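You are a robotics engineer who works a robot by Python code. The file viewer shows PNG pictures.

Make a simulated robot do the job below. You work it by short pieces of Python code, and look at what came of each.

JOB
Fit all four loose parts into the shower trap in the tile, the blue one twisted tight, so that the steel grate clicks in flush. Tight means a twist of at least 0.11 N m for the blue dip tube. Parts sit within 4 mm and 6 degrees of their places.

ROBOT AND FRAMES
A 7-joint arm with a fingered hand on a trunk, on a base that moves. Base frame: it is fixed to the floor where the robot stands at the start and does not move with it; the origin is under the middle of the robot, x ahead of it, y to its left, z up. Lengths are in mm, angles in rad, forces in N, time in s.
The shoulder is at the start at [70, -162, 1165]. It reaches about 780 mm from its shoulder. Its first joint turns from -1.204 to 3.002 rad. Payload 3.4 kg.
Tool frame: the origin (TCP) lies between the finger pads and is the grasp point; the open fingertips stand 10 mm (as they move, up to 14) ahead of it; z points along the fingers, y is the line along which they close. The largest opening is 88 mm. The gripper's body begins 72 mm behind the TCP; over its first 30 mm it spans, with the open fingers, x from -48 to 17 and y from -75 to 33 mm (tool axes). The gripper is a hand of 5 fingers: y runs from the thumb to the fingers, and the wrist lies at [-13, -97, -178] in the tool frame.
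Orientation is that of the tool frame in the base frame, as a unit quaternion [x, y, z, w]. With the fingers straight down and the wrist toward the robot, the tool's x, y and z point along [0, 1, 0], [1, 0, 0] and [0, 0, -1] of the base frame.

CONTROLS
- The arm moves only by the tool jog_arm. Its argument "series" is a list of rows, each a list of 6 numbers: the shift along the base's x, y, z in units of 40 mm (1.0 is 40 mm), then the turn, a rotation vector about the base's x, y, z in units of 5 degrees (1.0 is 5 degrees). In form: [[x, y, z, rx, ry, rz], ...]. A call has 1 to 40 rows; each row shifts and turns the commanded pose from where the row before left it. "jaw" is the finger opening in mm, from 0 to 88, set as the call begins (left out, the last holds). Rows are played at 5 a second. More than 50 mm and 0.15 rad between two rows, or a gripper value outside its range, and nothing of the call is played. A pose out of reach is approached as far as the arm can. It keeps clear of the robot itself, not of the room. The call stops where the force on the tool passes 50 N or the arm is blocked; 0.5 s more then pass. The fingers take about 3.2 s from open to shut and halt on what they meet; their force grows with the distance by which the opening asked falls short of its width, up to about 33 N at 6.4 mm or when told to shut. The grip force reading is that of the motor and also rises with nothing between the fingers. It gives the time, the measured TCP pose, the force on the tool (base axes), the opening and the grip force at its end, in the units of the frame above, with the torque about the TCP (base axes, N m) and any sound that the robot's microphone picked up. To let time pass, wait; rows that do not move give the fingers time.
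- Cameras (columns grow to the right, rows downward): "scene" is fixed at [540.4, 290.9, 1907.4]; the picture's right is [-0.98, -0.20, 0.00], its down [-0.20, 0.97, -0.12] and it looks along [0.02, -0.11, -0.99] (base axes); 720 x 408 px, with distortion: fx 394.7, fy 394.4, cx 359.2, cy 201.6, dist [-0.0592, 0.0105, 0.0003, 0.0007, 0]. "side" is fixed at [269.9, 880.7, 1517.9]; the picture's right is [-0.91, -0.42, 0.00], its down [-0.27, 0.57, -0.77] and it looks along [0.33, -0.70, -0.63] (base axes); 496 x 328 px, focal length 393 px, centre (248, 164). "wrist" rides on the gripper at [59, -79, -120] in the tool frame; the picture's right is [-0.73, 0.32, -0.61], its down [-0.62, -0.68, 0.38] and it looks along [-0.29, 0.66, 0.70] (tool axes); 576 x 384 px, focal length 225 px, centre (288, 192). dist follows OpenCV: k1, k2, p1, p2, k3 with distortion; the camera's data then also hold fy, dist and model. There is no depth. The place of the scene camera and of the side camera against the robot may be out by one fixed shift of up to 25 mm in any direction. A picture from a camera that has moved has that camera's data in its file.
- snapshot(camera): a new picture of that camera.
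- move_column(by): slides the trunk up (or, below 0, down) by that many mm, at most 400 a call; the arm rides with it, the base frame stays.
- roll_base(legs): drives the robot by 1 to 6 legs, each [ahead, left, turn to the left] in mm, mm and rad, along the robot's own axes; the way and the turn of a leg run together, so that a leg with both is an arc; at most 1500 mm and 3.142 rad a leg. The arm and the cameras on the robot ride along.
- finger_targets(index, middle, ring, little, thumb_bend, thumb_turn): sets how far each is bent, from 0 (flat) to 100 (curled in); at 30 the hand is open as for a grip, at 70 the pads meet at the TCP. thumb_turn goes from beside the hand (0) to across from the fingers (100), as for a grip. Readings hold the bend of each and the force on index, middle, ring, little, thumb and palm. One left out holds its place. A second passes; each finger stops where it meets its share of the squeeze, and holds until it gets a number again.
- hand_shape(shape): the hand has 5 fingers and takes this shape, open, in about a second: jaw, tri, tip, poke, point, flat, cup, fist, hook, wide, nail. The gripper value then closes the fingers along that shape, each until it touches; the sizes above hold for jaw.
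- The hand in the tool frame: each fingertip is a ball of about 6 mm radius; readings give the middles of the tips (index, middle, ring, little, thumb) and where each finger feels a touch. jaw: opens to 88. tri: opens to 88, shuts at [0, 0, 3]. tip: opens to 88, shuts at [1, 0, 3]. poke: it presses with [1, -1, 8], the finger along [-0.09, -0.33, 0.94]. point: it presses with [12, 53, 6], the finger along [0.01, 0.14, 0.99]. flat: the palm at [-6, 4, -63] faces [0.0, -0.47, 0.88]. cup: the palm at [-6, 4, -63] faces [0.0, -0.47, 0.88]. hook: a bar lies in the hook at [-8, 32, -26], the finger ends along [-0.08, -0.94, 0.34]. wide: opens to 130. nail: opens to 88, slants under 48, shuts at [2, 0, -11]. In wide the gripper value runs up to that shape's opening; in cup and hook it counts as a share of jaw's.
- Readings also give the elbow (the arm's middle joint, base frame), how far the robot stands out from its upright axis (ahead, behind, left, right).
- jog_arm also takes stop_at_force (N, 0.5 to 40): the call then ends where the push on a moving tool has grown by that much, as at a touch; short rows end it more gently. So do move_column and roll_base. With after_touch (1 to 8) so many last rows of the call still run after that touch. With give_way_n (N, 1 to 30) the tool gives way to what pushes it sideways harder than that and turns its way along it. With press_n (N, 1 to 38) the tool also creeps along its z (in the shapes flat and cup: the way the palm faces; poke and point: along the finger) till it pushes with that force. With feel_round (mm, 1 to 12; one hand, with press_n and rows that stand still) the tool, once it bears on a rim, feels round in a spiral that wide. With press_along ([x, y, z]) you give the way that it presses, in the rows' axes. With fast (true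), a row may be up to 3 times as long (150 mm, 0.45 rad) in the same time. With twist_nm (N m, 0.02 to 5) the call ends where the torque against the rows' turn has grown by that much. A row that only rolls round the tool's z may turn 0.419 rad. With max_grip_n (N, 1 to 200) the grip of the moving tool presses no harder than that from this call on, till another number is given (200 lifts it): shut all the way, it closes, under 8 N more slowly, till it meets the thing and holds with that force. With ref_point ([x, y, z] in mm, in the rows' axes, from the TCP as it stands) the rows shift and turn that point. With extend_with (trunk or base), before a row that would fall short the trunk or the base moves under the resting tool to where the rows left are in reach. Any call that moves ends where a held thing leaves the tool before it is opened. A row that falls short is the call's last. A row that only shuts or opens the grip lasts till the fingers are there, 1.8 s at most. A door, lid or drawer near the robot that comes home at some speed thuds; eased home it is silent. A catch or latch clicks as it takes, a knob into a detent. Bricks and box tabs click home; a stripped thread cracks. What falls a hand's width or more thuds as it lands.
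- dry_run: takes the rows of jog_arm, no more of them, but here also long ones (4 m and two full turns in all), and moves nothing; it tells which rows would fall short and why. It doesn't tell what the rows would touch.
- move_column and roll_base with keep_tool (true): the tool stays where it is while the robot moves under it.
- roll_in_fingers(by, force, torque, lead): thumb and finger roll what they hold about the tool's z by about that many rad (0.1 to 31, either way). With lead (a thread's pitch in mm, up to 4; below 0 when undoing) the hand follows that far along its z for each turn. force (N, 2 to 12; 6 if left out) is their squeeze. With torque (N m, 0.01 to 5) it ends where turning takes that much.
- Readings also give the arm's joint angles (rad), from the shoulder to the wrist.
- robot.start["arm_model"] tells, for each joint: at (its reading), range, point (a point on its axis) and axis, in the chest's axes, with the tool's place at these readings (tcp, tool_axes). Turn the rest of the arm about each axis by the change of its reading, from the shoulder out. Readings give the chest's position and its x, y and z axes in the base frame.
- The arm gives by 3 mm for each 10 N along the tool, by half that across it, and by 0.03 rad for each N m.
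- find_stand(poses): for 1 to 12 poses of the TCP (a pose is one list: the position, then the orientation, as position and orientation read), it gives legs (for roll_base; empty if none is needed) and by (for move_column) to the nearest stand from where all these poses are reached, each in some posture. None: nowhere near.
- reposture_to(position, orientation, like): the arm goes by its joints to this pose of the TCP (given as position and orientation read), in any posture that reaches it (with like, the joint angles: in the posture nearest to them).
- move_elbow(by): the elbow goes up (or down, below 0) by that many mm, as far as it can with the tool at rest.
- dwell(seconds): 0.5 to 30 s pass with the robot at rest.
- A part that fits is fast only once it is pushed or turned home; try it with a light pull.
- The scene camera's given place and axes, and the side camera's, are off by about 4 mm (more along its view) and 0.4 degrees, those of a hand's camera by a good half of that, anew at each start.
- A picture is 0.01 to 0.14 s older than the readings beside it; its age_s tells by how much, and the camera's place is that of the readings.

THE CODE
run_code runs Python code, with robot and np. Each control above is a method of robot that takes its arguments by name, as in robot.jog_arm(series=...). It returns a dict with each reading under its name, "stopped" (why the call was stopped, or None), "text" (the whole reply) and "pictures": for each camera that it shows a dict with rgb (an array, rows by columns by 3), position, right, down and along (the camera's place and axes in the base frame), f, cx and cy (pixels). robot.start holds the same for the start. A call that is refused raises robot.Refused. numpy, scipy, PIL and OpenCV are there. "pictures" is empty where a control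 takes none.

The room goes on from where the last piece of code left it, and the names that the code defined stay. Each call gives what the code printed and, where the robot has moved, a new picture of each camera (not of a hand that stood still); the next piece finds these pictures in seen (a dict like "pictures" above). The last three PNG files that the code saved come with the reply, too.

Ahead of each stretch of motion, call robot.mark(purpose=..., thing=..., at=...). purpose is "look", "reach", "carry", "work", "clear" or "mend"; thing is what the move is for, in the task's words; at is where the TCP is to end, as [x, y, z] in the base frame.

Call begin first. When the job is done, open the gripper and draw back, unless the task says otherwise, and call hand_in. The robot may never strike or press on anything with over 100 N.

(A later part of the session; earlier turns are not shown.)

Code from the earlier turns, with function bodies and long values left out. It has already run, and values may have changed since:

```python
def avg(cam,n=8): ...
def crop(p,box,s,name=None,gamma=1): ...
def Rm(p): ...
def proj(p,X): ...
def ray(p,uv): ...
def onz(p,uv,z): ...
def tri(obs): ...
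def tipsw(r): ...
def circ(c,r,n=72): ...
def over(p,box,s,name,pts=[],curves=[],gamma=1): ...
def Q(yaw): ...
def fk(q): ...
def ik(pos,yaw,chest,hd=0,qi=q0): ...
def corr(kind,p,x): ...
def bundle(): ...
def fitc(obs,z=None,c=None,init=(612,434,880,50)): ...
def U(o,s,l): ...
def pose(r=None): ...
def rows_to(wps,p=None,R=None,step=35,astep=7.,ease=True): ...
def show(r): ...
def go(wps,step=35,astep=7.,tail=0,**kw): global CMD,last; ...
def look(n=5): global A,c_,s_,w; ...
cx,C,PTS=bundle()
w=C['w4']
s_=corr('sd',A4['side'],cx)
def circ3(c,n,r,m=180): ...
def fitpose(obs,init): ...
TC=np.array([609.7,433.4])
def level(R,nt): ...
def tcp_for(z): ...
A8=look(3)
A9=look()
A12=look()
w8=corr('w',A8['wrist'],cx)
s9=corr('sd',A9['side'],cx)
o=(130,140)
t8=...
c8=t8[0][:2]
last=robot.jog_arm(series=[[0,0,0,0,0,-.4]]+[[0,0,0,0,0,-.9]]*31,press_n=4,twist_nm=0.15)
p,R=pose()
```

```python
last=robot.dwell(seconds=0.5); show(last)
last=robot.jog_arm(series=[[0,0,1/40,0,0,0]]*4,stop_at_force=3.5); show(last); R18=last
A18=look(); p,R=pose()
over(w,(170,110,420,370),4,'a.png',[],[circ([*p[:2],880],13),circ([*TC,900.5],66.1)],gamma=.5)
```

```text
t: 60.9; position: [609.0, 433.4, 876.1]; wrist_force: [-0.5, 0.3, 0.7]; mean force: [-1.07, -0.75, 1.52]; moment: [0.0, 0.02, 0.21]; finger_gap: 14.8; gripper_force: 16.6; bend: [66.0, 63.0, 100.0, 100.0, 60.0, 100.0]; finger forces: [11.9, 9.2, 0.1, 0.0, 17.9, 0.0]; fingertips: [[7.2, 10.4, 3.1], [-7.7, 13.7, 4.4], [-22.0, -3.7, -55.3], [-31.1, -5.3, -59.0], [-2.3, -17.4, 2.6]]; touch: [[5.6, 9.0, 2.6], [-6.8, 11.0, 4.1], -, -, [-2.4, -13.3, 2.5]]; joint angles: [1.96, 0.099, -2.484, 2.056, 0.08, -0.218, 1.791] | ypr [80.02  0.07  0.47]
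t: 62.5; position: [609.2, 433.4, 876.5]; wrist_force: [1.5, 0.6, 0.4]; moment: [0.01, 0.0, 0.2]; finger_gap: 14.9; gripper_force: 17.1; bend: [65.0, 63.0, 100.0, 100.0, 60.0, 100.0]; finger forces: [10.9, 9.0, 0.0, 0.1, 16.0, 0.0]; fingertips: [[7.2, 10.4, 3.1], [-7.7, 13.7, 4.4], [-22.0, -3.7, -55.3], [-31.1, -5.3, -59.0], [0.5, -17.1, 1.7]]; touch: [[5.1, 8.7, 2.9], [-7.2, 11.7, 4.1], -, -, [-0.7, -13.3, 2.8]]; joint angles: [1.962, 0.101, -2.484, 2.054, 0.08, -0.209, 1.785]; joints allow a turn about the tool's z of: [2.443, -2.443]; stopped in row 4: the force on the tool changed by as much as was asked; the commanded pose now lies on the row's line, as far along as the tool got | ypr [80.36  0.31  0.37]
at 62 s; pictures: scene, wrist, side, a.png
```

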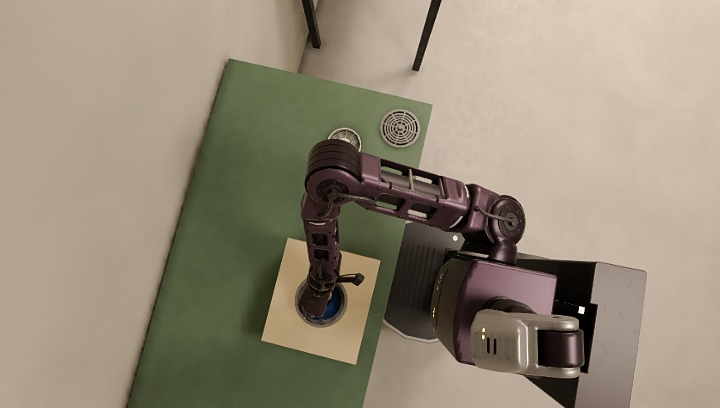

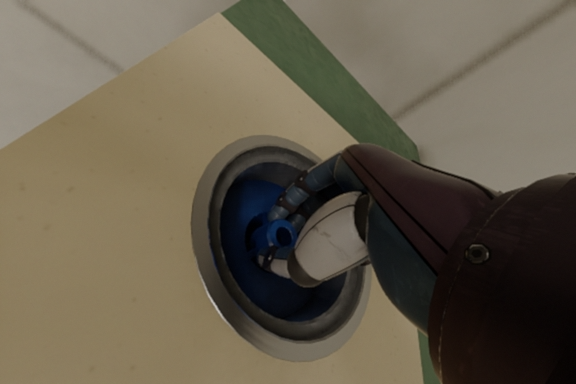

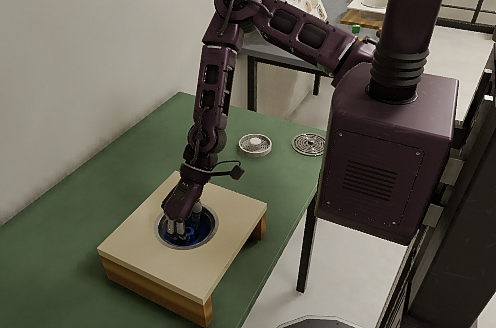

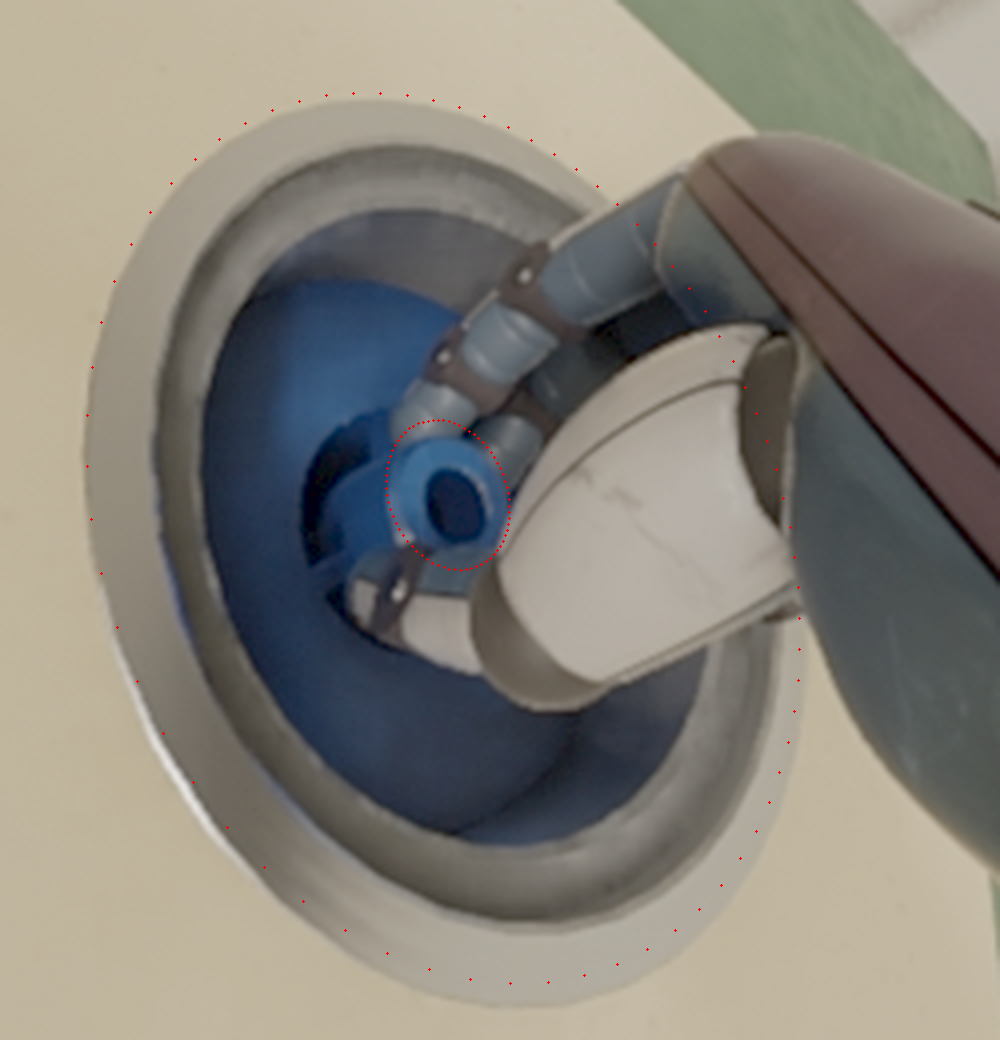

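```python
robot.mark(purpose='clear',thing='blue dip tube',at=[609.5,433,930])
last=robot.jog_arm(series=[[0,0,.7/40,0,0,0],[0]*6,[0]*6],jaw=34); show(last)
assert last['finger_gap']>26
CMD=pose(); p,R=CMD
wp=[(p+[0,0,45],R),([615,385,950],70),([640,60,925],8),([643.5,11.4,885],0),([643.5,11.4,860],0)]
rows,_=rows_to(wp); print(robot.dry_run(series=rows)['text'])
```

```text
t: 64.8; position: [608.1, 433.8, 878.6]; wrist_force: [-0.6, 0.6, -0.4]; mean force: [0.23, 0.17, 0.11]; moment: [-0.03, 0.03, -0.01]; finger_gap: 34.8; gripper_force: 0.0; bend: [54.0, 55.0, 95.0, 96.0, 55.0, 100.0]; finger forces: [0.1, 0.0, 0.1, 0.0, 0.0, 0.0]; fingertips: [[6.5, 23.4, 3.0], [-6.7, 23.0, 2.8], [-21.1, -5.1, -47.5], [-30.9, -6.6, -52.4], [0.0, -23.9, 2.4]]; joint angles: [1.965, 0.103, -2.484, 2.059, 0.087, -0.215, 1.791]; joints allow a turn about the tool's z of: [2.443, -2.618] | ypr [79.67  0.4   0.61]
every row is in reach
fingertips at the last pose, as now bent (base frame): [[667.0, 17.0, 856.0], [667.0, 3.0, 856.0], [638.0, -10.0, 906.0], [637.0, -19.0, 911.0], [620.0, 10.0, 856.0]]
at 65 s; pictures: scene, wrist, side
```

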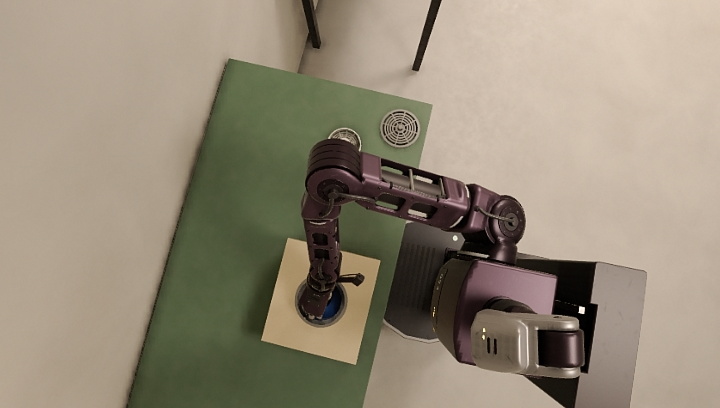

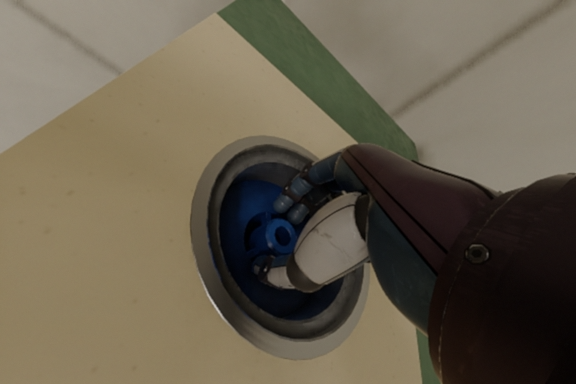

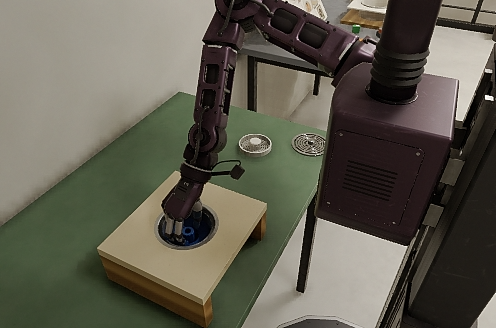

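```python
robot.mark(purpose='reach',thing='white sieve',at=[643.5,11.4,816])
R19=go(wp,jaw=46,step=32)
A19=look()
over(w,(150,150,340,340),6,'a.png',list(tipsw(last))+[PTS['whiteknob']],[circ([643.5,11.4,814],49.3)],gamma=.8)
over(s_,(145,190,230,260),12,'b.png',[],[circ([*TC,865],49),circ([*TC,878.5],13)],gamma=.55)
over(c_,(285,265,355,335),14,'c.png',[],[circ([*TC,865],49),circ([*TC,878.5],13)],gamma=.55)
```

```text
t: 69.5; position: [644.9, 9.4, 859.3]; wrist_force: [-0.2, 0.4, 0.3]; moment: [0.02, -0.02, 0.03]; finger_gap: 44.9; gripper_force: 0.1; bend: [49.0, 49.0, 95.0, 96.0, 50.0, 100.0]; finger forces: [0.0, 0.0, 0.0, 0.0, 0.0, 0.0]; fingertips: [[6.4, 29.5, 4.1], [-7.7, 28.7, 3.3], [-21.1, -5.1, -47.5], [-30.9, -6.6, -52.4], [0.4, -29.6, 3.2]]; joint angles: [1.92, 1.538, -2.431, 2.126, 0.688, -0.691, 1.023]; joints allow a turn about the tool's z of: [0.873, -0.175] | ypr [ 0.33  0.24 -0.41]
at 69 s; pictures: scene, wrist, side, a.png, b.png, c.png
```

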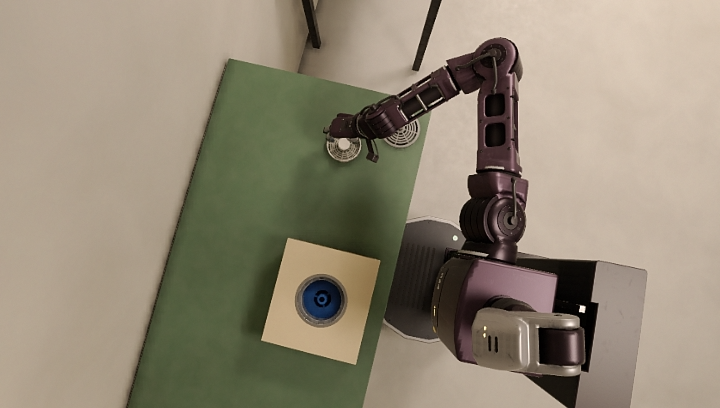

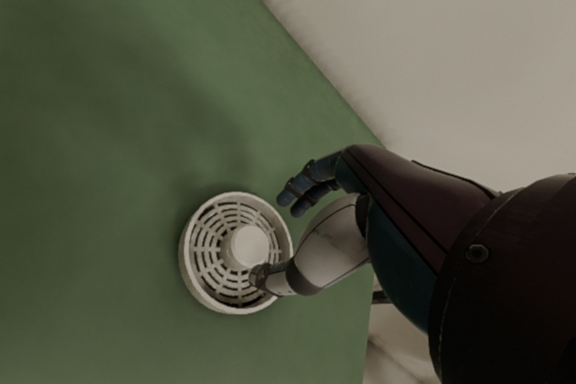

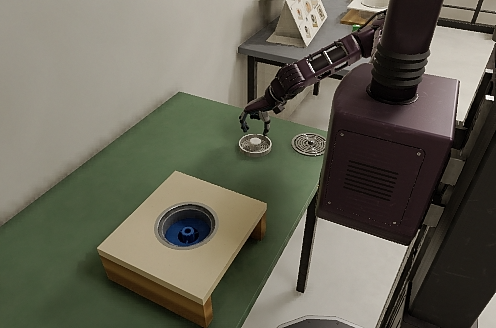

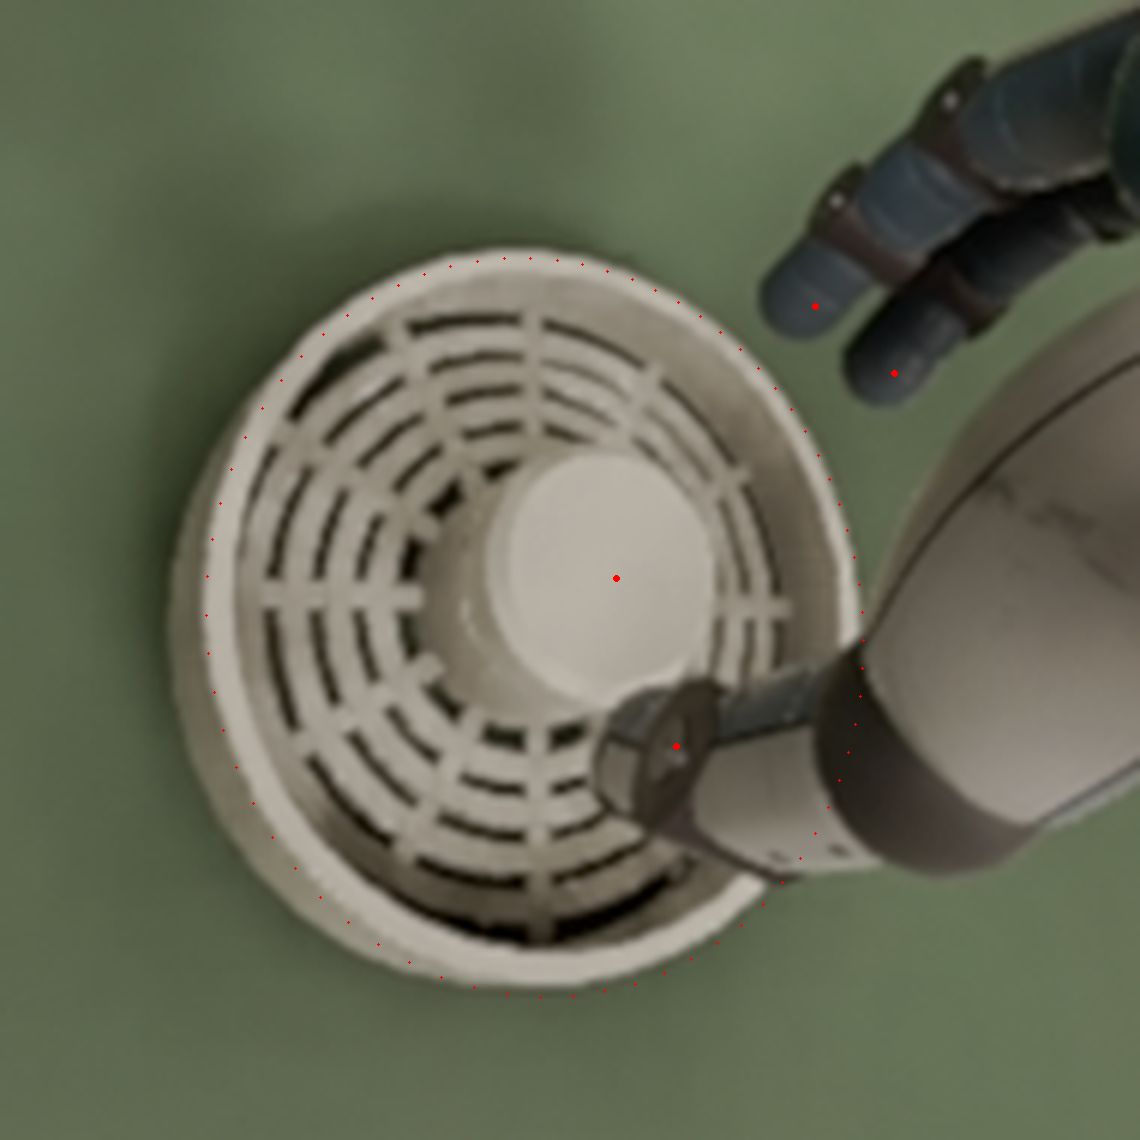

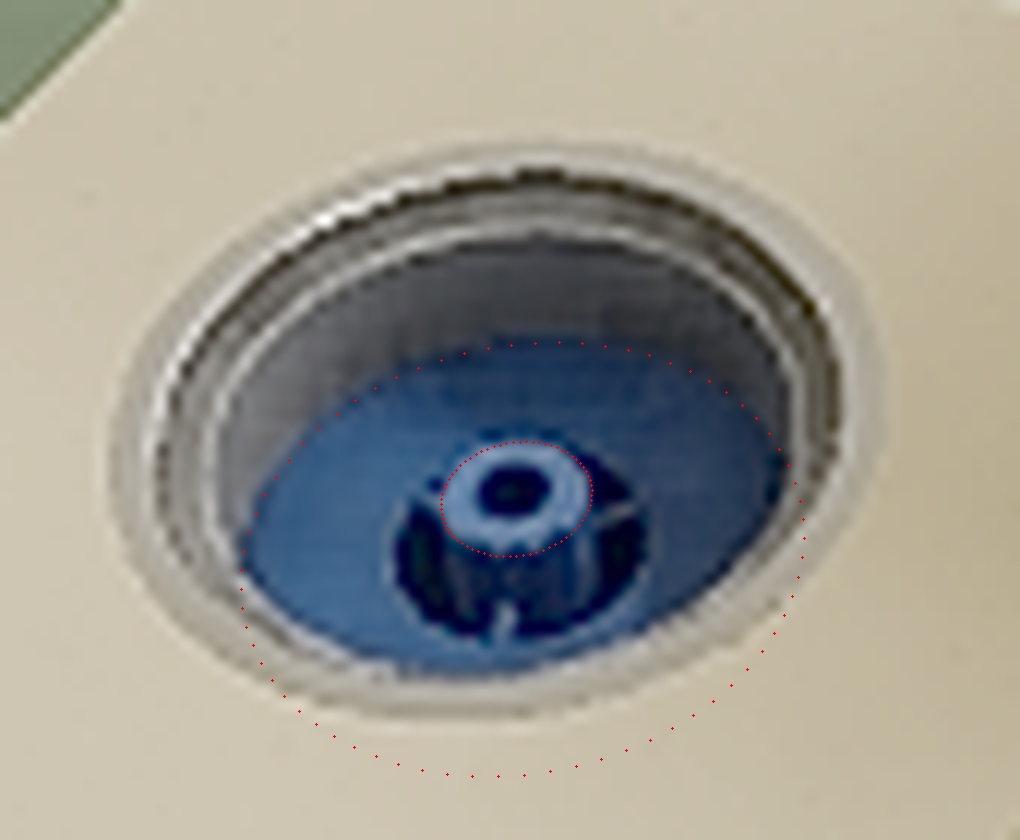

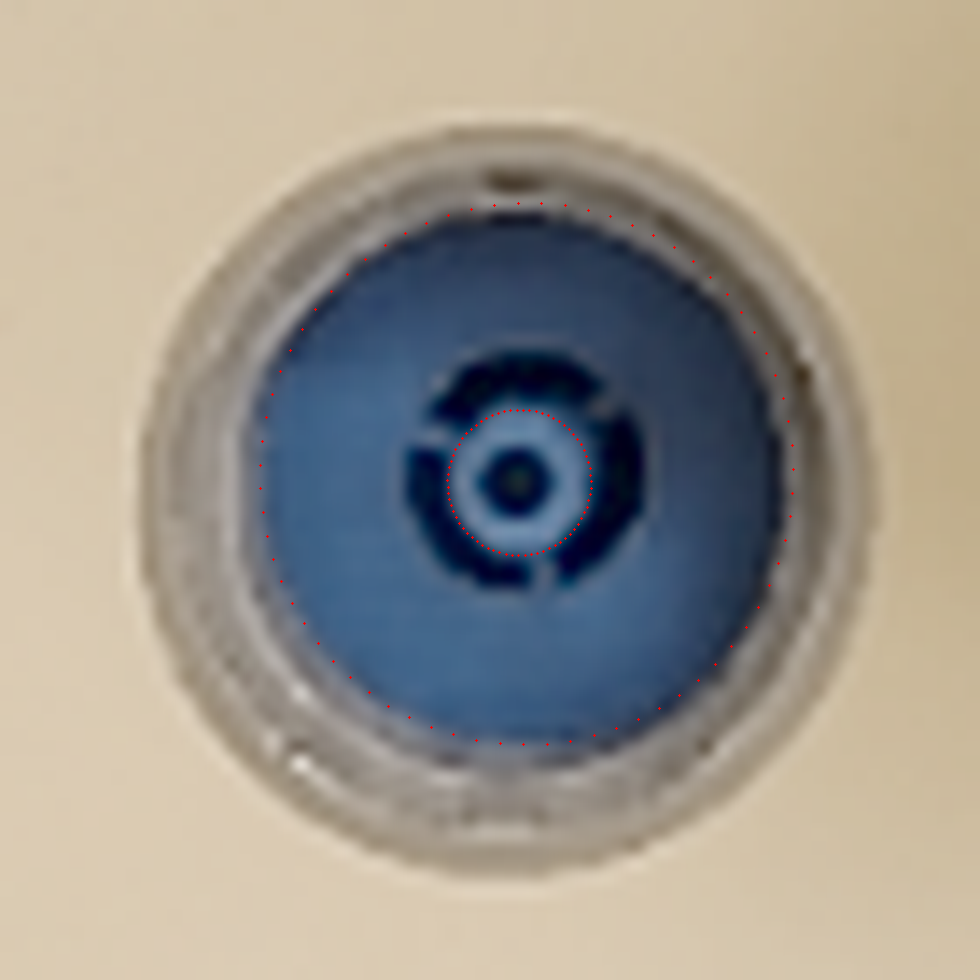

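```python
o=(150,150)
f1=fitc([(w,U(o,6,[(203,600),(525,247),(545,986),(859,610),(345,312),(720,318),(270,815),(390,940),(720,928)]))],z=814,init=(644,11,814,49)); print(f1)
f2=fitc([(w,U(o,6,[(508,570),(600,453),(716,585),(590,700),(540,480),(680,490),(535,660)]))],z=822.6,init=(644,11,822,16)); print(f2)
WC=(f1[0][:2]+f2[0][:2])/2
assert np.linalg.norm(WC-[643.5,11.4])<3
CMD=pose()
go([([*WC,835],0),([*WC,815],0)],step=14)
assert max(last['finger forces'])<1
last=robot.jog_arm(series=[[0]*6]*2,jaw=0,max_grip_n=11); show(last); R20=last
A20=look(4)
over(w,(190,165,340,330),6,'a.png',list(tipsw(last)),[circ([*WC,814],49.3)],gamma=.7)
```

```text
(array([644.81,  12.29, 814.  ,  49.4 ]), 0.37)
(array([643.69,  11.57, 822.6 ,  16.27]), 0.28)
t: 70.9; position: [643.9, 13.1, 815.1]; wrist_force: [-0.5, 0.5, -0.7]; moment: [0.0, 0.01, 0.03]; finger_gap: 44.9; gripper_force: 0.1; bend: [49.0, 49.0, 95.0, 96.0, 50.0, 100.0]; finger forces: [0.0, 0.1, 0.0, 0.1, 0.0, 0.1]; fingertips: [[6.4, 29.5, 4.1], [-7.7, 28.7, 3.3], [-21.1, -5.1, -47.5], [-30.9, -6.6, -52.4], [0.4, -29.6, 3.2]]; joint angles: [1.6, 1.447, -2.292, 2.047, 0.435, -0.595, 1.288]; joints allow a turn about the tool's z of: [2.094, -0.175] | ypr [-0.16 -0.08  0.08]
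t: 72.9; position: [643.7, 13.2, 814.9]; wrist_force: [0.1, 0.4, -0.2]; mean force: [-0.08, 0.13, 0.01]; moment: [0.02, -0.01, 0.02]; finger_gap: 28.1; gripper_force: 10.8; bend: [58.0, 57.0, 99.0, 100.0, 57.0, 100.0]; finger forces: [3.9, 5.5, 0.0, 0.1, 9.8, 0.0]; fingertips: [[7.4, 19.4, 4.3], [-7.1, 20.8, 3.4], [-21.6, -6.2, -52.1], [-30.8, -6.8, -57.2], [0.3, -19.4, 2.2]]; touch: [[5.3, 15.0, 3.1], [-6.8, 17.3, 2.4], -, -, [0.5, -14.3, 2.0]]; joint angles: [1.602, 1.447, -2.293, 2.047, 0.435, -0.595, 1.288]; joints allow a turn about the tool's z of: [2.094, -0.175] | ypr [-0.16  0.08  0.08]
at 73 s; pictures: scene, wrist, side, a.png
```

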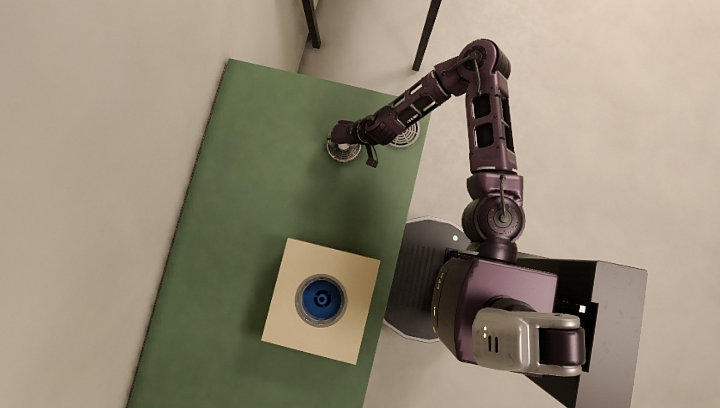

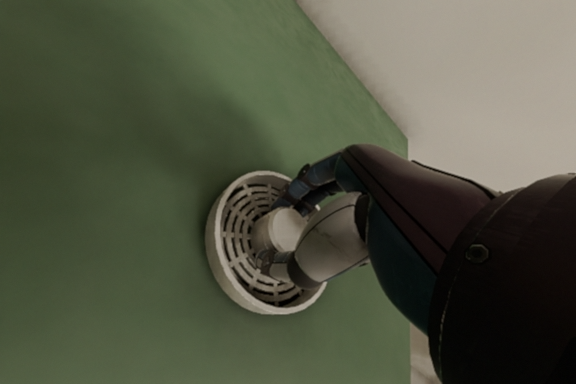

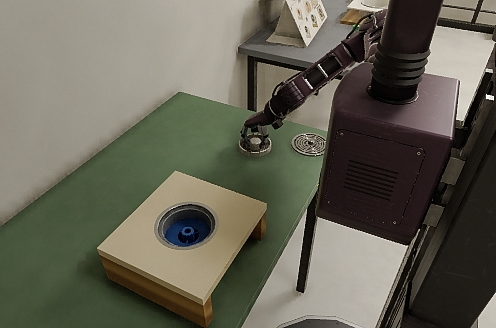

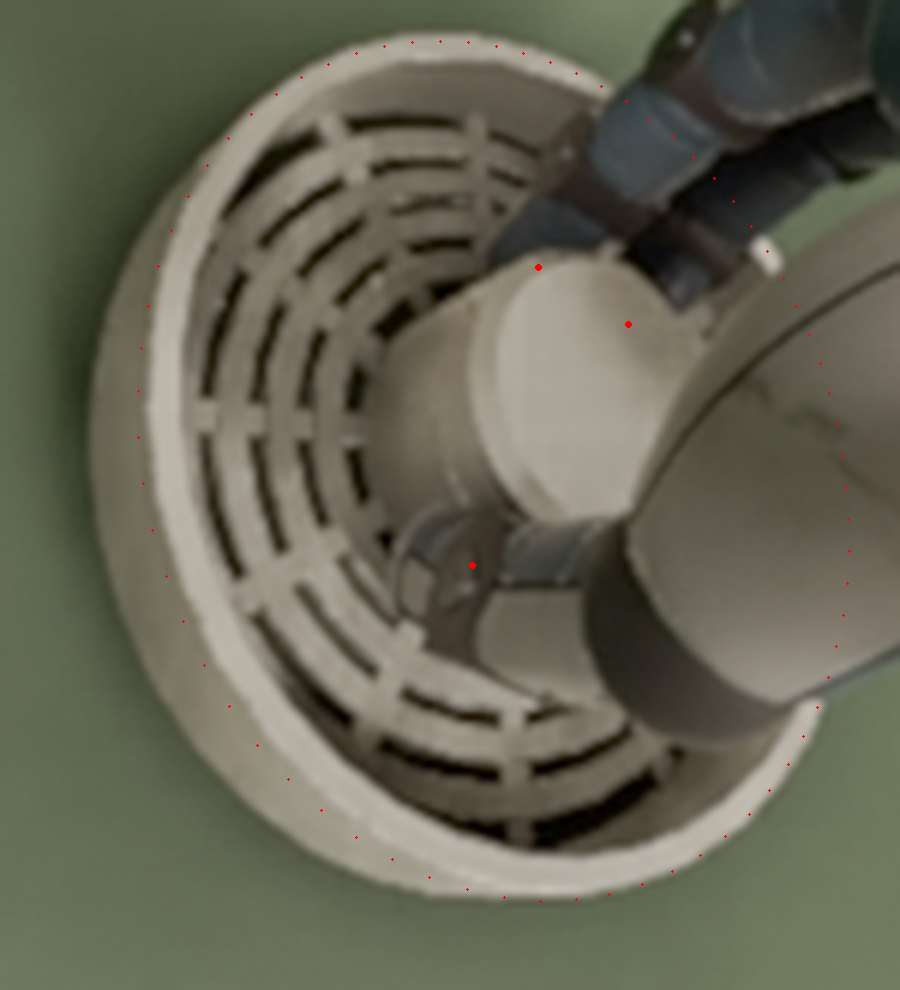

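```python
CMD=pose()
robot.mark(purpose='carry',thing='white sieve',at=[*TC,882])
R21=go([([643.5,16,855],1),([638,90,930],12),([627,220,955],32),([613,390,952],56),([*TC,940],60),([*TC,924],60)],step=30)
A21=look(); p,R=pose()
over(w,(140,140,360,370),5,'a.png',[],[circ(p+[0,0,-.5],49),circ([*TC,900.5],66.1)],gamma=.7)
over(s_,(135,160,245,260),10,'b.png',[],[circ(p+[0,0,-.5],49),circ([*TC,900.5],66.1)],gamma=.7)
```

```text
t: 77.3; position: [611.1, 433.6, 924.2]; wrist_force: [0.2, -0.3, -0.3]; moment: [-0.01, 0.02, 0.01]; finger_gap: 28.1; gripper_force: 11.1; bend: [58.0, 57.0, 100.0, 100.0, 57.0, 100.0]; finger forces: [3.9, 5.5, 0.0, 0.1, 9.8, 0.1]; fingertips: [[7.4, 19.4, 4.3], [-7.1, 20.8, 3.4], [-20.6, -4.1, -54.7], [-31.0, -5.6, -58.7], [0.3, -19.4, 2.2]]; touch: [[5.6, 16.0, 2.7], [-7.3, 16.8, 3.6], -, -, [0.0, -15.1, 1.9]]; joint angles: [1.609, 0.415, -1.862, 2.211, 0.876, -0.906, 1.014]; joints allow a turn about the tool's z of: [2.094, -0.349] | ypr [59.98  0.16  0.28]
at 77 s; pictures: scene, wrist, side, a.png, b.png
```

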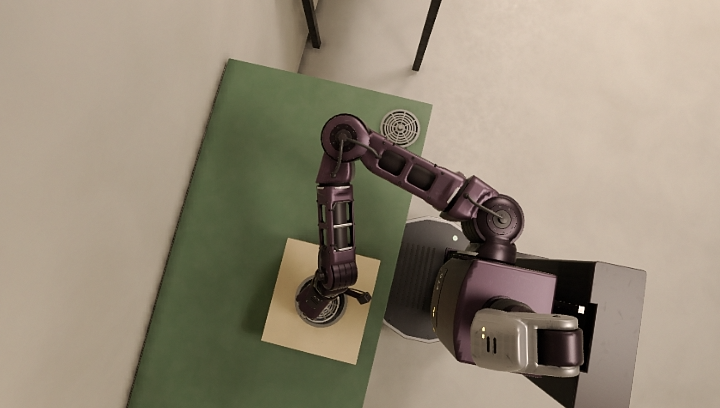

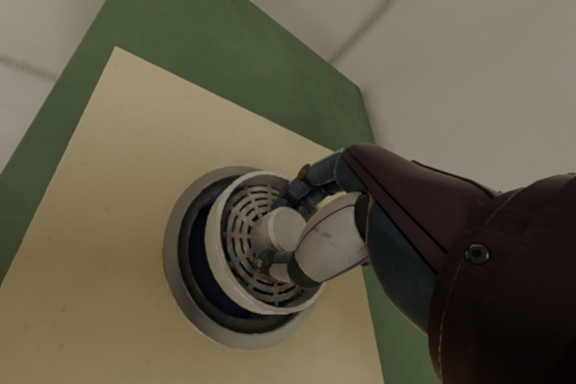

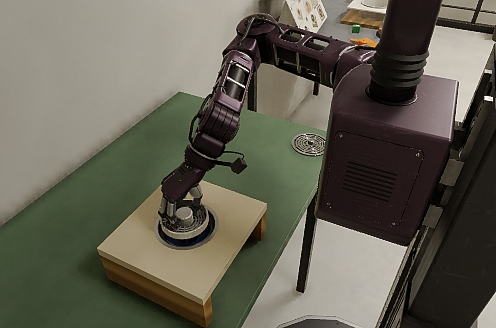

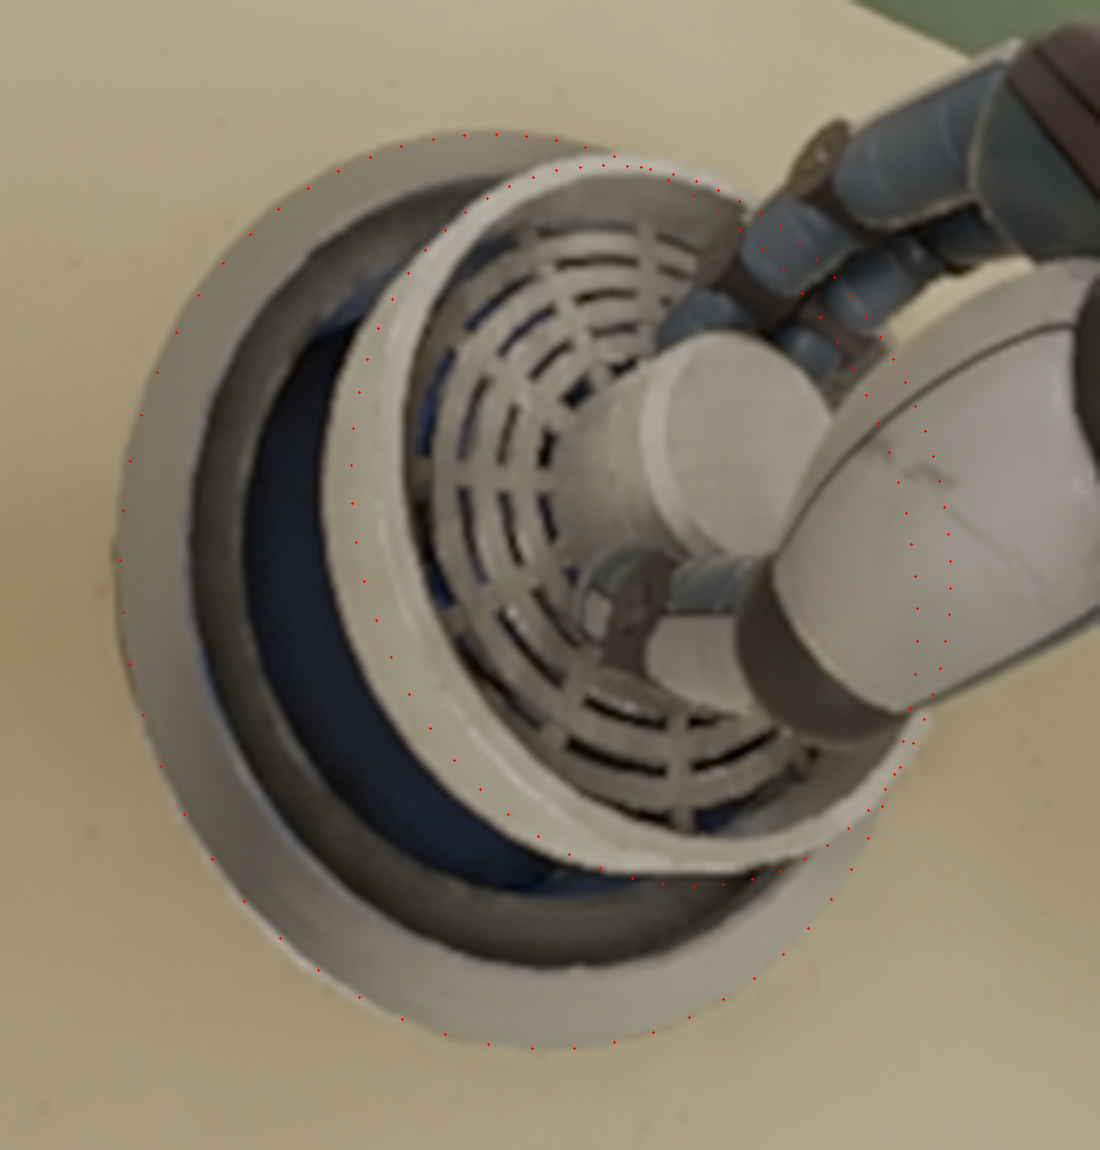

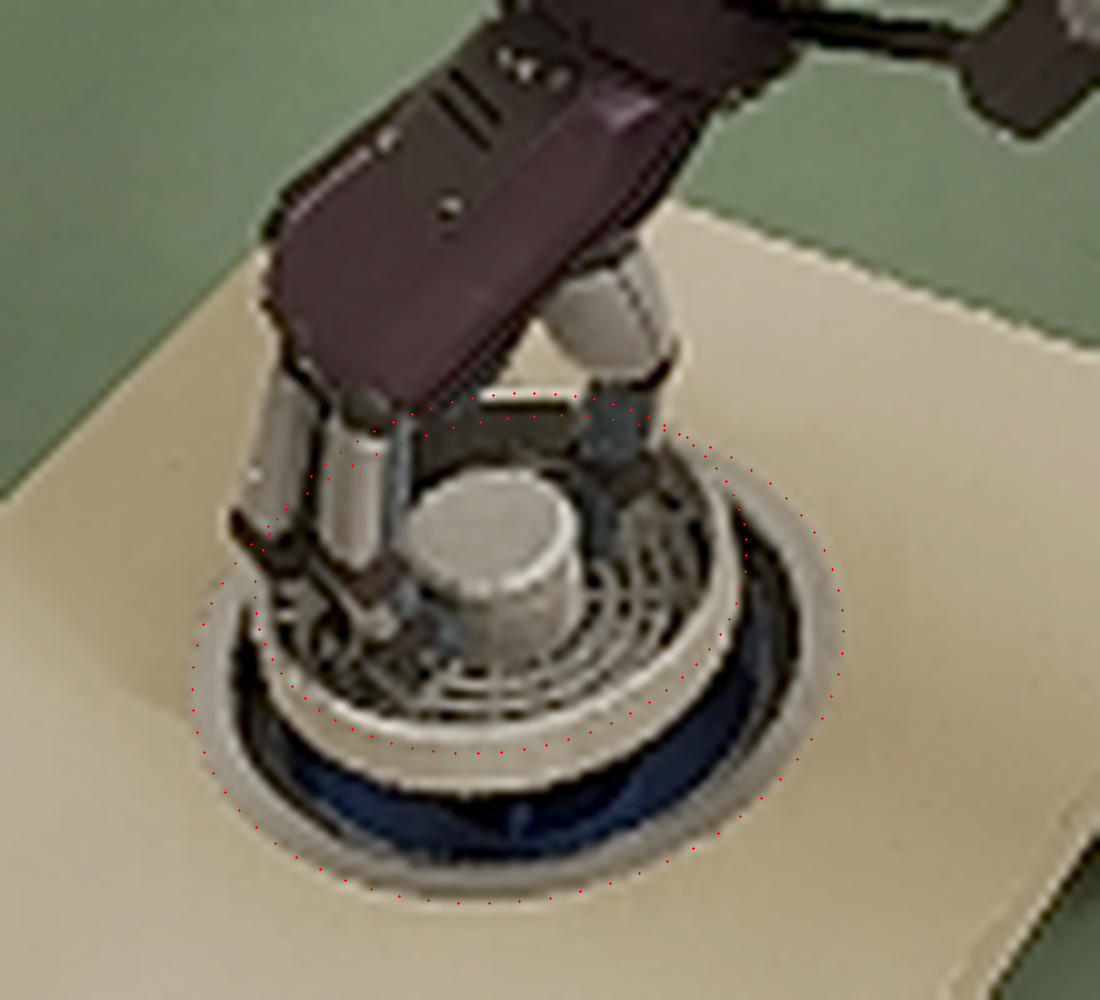

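```python
o=(140,140)
tr=fitc([(w,U(o,5,[(114,560),(490,128),(555,1050),(310,970),(157,767),(150,370),(275,203),(880,820),(770,970),(400,1021)]))],z=900.5); print(tr)
rim=U(o,5,[(620,153),(740,190),(480,198),(400,285),(375,450),(720,872),(850,830),(926,722),(480,752),(560,815)])
for dz in (-1,0,1,2): print(fitc([(w,rim)],z=p[2]+dz))
print(fitc([(w,U(o,5,[(321,490),(345,620),(420,760),(530,850),(345,360)]))],z=p[2]-15.5))
print(fitc([(w,U(o,5,[(664,430),(725,332),(690,345),(800,370),(835,415),(690,515),(740,553)]))],z=p[2]+7.7,init=(611,434,930,16)))
```

```text
(array([609.75, 433.92, 900.5 ,  66.88]), 0.06)
(array([613.7 , 435.79, 923.2 ,  49.64]), 0.49)
(array([612.94, 435.46, 924.2 ,  49.24]), 0.48)
(array([612.18, 435.12, 925.2 ,  48.85]), 0.48)
(array([611.42, 434.79, 926.2 ,  48.45]), 0.48)
(array([615.59, 436.47, 908.7 ,  51.76]), 0.08)
(array([614.96, 437.41, 931.9 ,  15.95]), 0.34)
at 77 s; pictures: none, as the robot has not moved
```

```python
CMD=pose(); p,R=CMD
R22=go([(p+[-3,-1.1,-7],R),(p+[-3,-1.1,-50],R)],step=3.5,stop_at_force=4)
A22=look(); p,R=pose()
over(w,(170,110,420,370),4,'a.png',[],[circ([*TC,p[2]],49),circ([*TC,900.5],66.1)],gamma=.7)
over(s_,(135,160,245,260),10,'b.png',[],[circ([*TC,p[2]],49),circ([*TC,900.5],66.1)],gamma=.7)
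```

```text
t: 81.0; position: [607.9, 431.7, 879.3]; wrist_force: [-0.4, 0.2, 0.8]; moment: [0.01, 0.01, 0.01]; finger_gap: 28.2; gripper_force: 11.2; bend: [59.0, 57.0, 100.0, 100.0, 58.0, 100.0]; finger forces: [4.8, 6.0, 0.1, 0.1, 10.2, 0.0]; fingertips: [[6.9, 19.4, 3.1], [-7.3, 19.8, 3.6], [-20.6, -4.1, -54.7], [-31.0, -5.6, -58.7], [0.3, -19.4, 2.2]]; touch: [[4.4, 16.2, 3.0], [-6.6, 16.9, 3.4], -, -, [-0.4, -14.9, 2.1]]; joint angles: [1.496, 0.407, -1.918, 2.175, 0.723, -0.888, 1.042]; joints allow a turn about the tool's z of: [2.094, -0.524]; stopped in row 16: the force on the tool changed by as much as was asked; the commanded pose now lies on the row's line, as far along as the tool got | ypr [59.98  0.16  0.28]
at 81 s; pictures: scene, wrist, side, a.png, b.png
```

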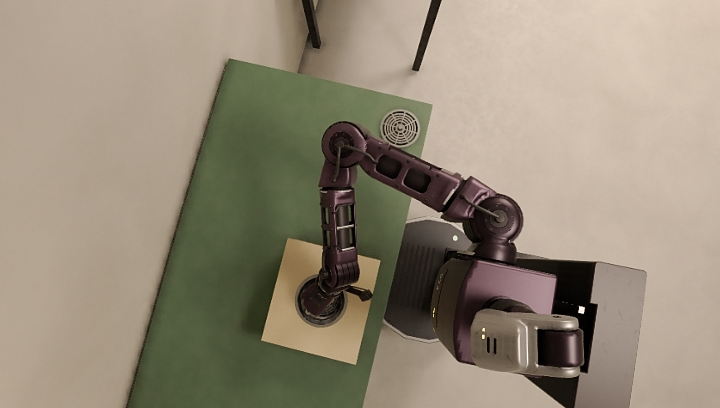

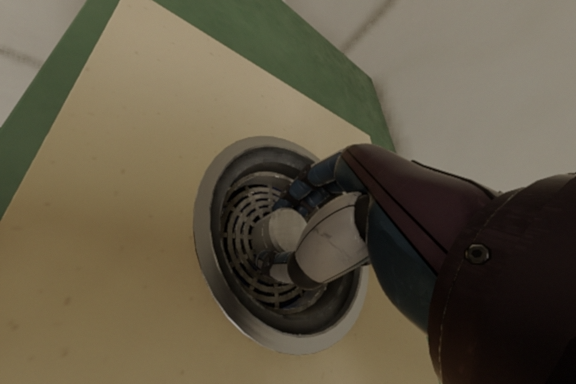

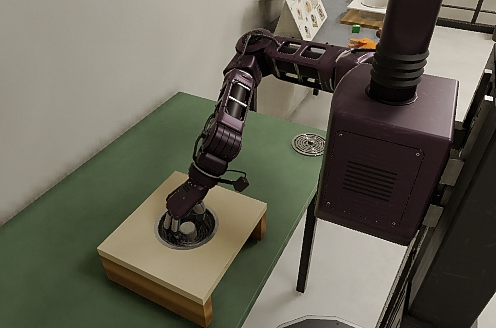

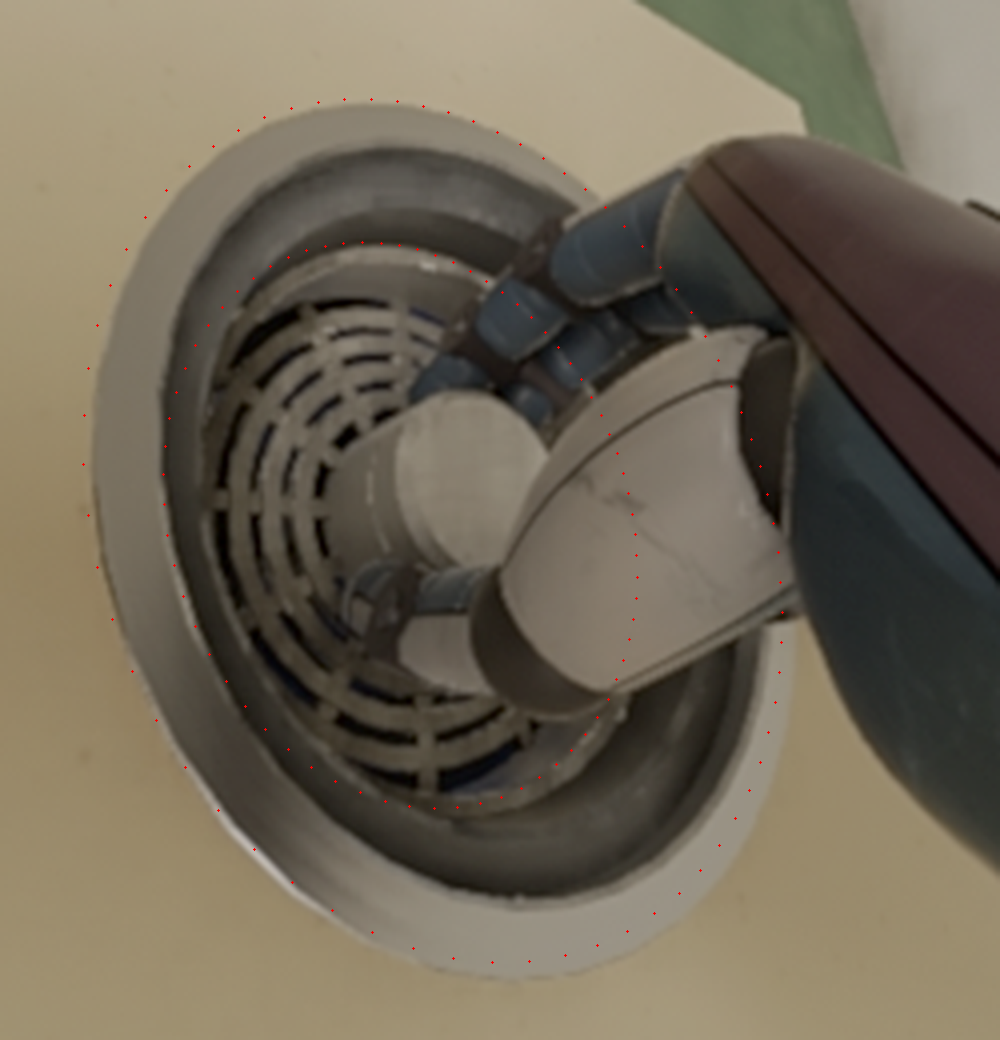

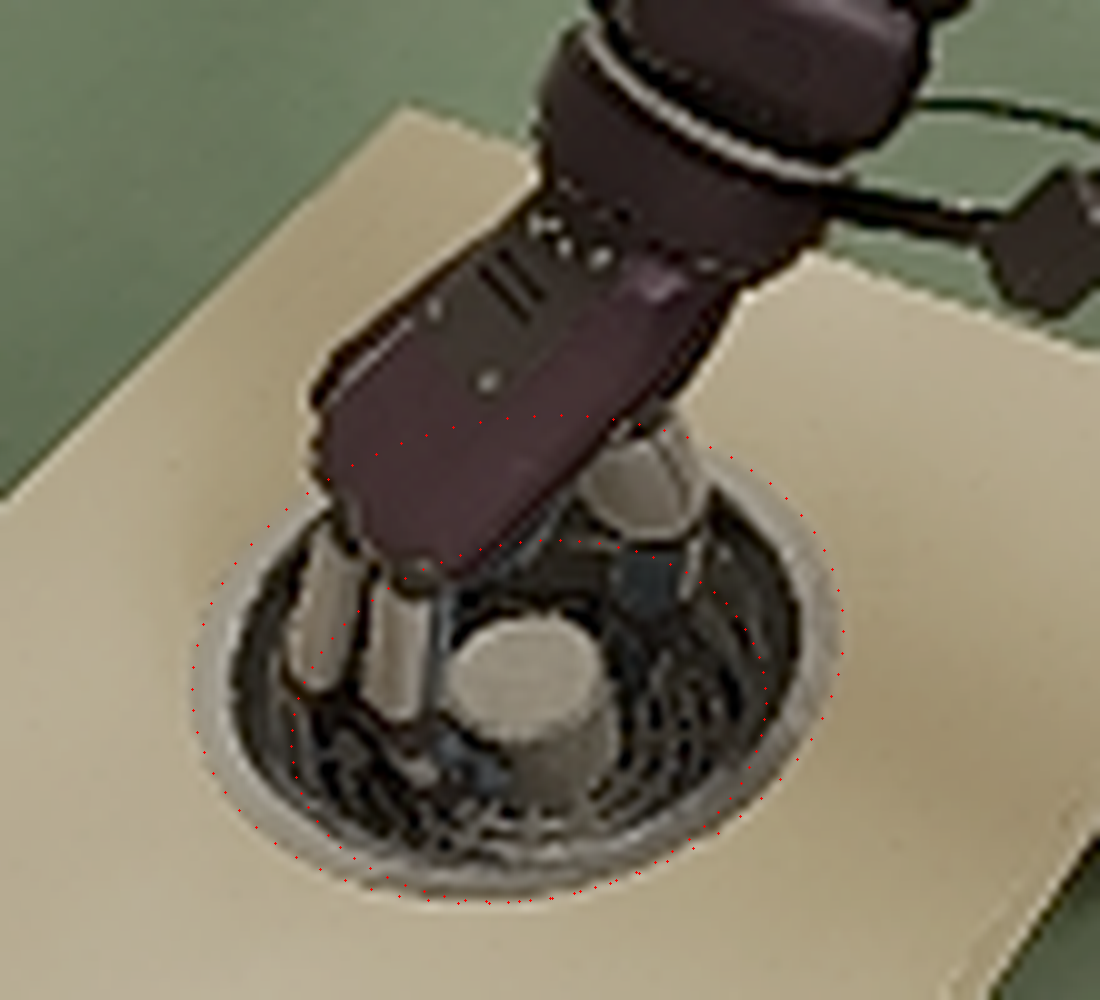

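```python
robot.mark(purpose='clear',thing='white sieve',at=[608,432,930])
last=robot.jog_arm(series=[[0]*6]*2,jaw=41); show(last)
assert last['finger_gap']>35 and max(last['finger forces'])<3
CMD=pose(); p,R=CMD
GC=np.array([498.4,-69.7])
wp=[(p+[0,0,45],R),([606,385,950],54),([575,150,945],18),([512,-35,915],-10),([*GC,875],-15),([*GC,848],-15)]
rows,_=rows_to(wp); t=robot.dry_run(series=rows+[[0,0,-.9,0,0,0]])['text']; print(t)
assert t.startswith('every row')
robot.mark(purpose='reach',thing='steel grate',at=[*GC,814])
R23=go(wp,step=32)
A23=look()
over(w,(150,150,340,340),6,'a.png',list(tipsw(last))+[PTS['grateknob']],[circ([*GC,804],57.5)],gamma=.8)
over(s_,(145,190,230,260),12,'b.png',[],[circ([*TC,879],49),circ([*TC,887],16)],gamma=.7)
```

```text
t: 83.2; position: [606.6, 431.8, 879.4]; wrist_force: [-0.1, 0.1, 0.1]; mean force: [0.12, 0.03, 0.05]; moment: [-0.01, 0.0, -0.02]; finger_gap: 41.0; gripper_force: 0.0; bend: [52.0, 51.0, 95.0, 96.0, 52.0, 100.0]; finger forces: [0.0, 0.0, 0.0, 0.0, 0.0, 0.0]; fingertips: [[7.0, 25.5, 3.1], [-6.6, 27.6, 3.5], [-21.5, -4.9, -47.4], [-30.1, -6.7, -52.0], [0.6, -27.2, 2.1]]; joint angles: [1.492, 0.407, -1.92, 2.175, 0.719, -0.89, 1.042]; joints allow a turn about the tool's z of: [2.094, -0.524] | ypr [59.98  0.16  0.28]
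would fall short: row 6, 7, 8, 9, 10, 11, 12, 13, 14, 15, 16, 17 (row 6: joint 4 at its end (1 is at the shoulder); short by 23.0 mm and 0.07 rad; another posture of the arm reaches the last pose; with extend_with the robot looks for a place from which the rows are in reach)
fingertips at the last pose, as now bent (base frame): [[525.0, -71.0, 809.0], [523.0, -84.0, 809.0], [487.0, -89.0, 859.0], [485.0, -98.0, 864.0], [472.0, -64.0, 810.0]]
Traceback (most recent call last):
  File "code44", line 9, in <module>
    assert t.startswith('every row')
           ~~~~~~~~~~~~^^^^^^^^^^^^^
AssertionError
at 83 s; pictures: scene, wrist, side
```

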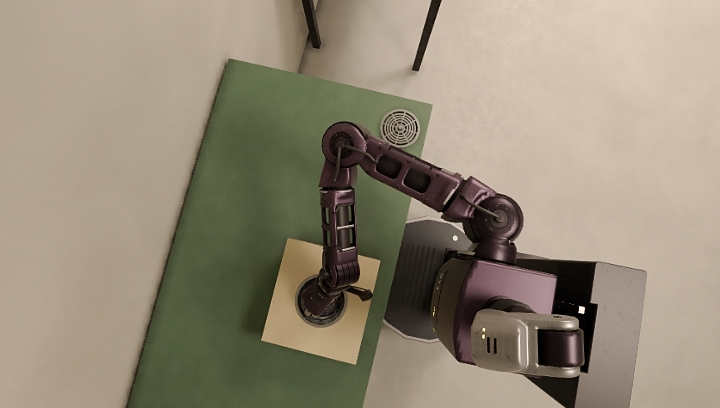

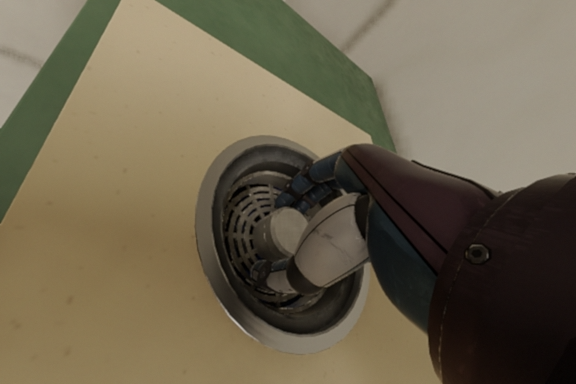

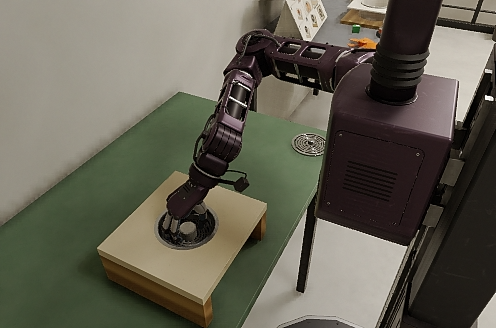

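```python
for yg in (40,25,10):
    wp=[(p+[0,0,45],R),([612,385,948],58),([618,250,945],(2*58+yg)/3),([590,90,925],(58+2*yg)/3),([520,-45,895],yg),([*GC,868],yg),([*GC,848],yg)]
    rows,_=rows_to(wp); t=robot.dry_run(series=rows+[[0,0,-.9,0,0,0]])['text']; print(yg,t); print(ik([*GC,814],yg,np.array(last['chest position'])))
```

```text
40 every row is in reach
fingertips at the last pose, as now bent (base frame): [[514.0, -48.0, 809.0], [524.0, -58.0, 809.0], [508.0, -90.0, 859.0], [513.0, -97.0, 864.0], [478.0, -87.0, 810.0]]
(array([ 1.39,  1.89, -2.12,  1.83,  2.33, -0.53, -1.44]), np.float64(0.03213444219021989), array([ 237.73, -109.73, 1165.25]))
25 every row is in reach
fingertips at the last pose, as now bent (base frame): [[519.0, -53.0, 809.0], [526.0, -65.0, 809.0], [502.0, -91.0, 859.0], [506.0, -99.0, 864.0], [474.0, -81.0, 810.0]]
(array([ 1.32,  1.92, -2.1 ,  1.93,  2.16, -0.3 , -1.09]), np.float64(0.03461146446139784), array([ 226.92, -106.8 , 1173.47]))
10 every row is in reach
fingertips at the last pose, as now bent (base frame): [[523.0, -59.0, 809.0], [527.0, -72.0, 809.0], [497.0, -91.0, 859.0], [498.0, -100.0, 864.0], [472.0, -75.0, 810.0]]
(array([ 0.91,  1.89, -1.87,  2.03, -0.06, -0.05,  1.39]), np.float64(0.021287935405329375), array([ 250.62, -110.3 , 1203.78]))
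at 83 s; pictures: scene, wrist, side
```

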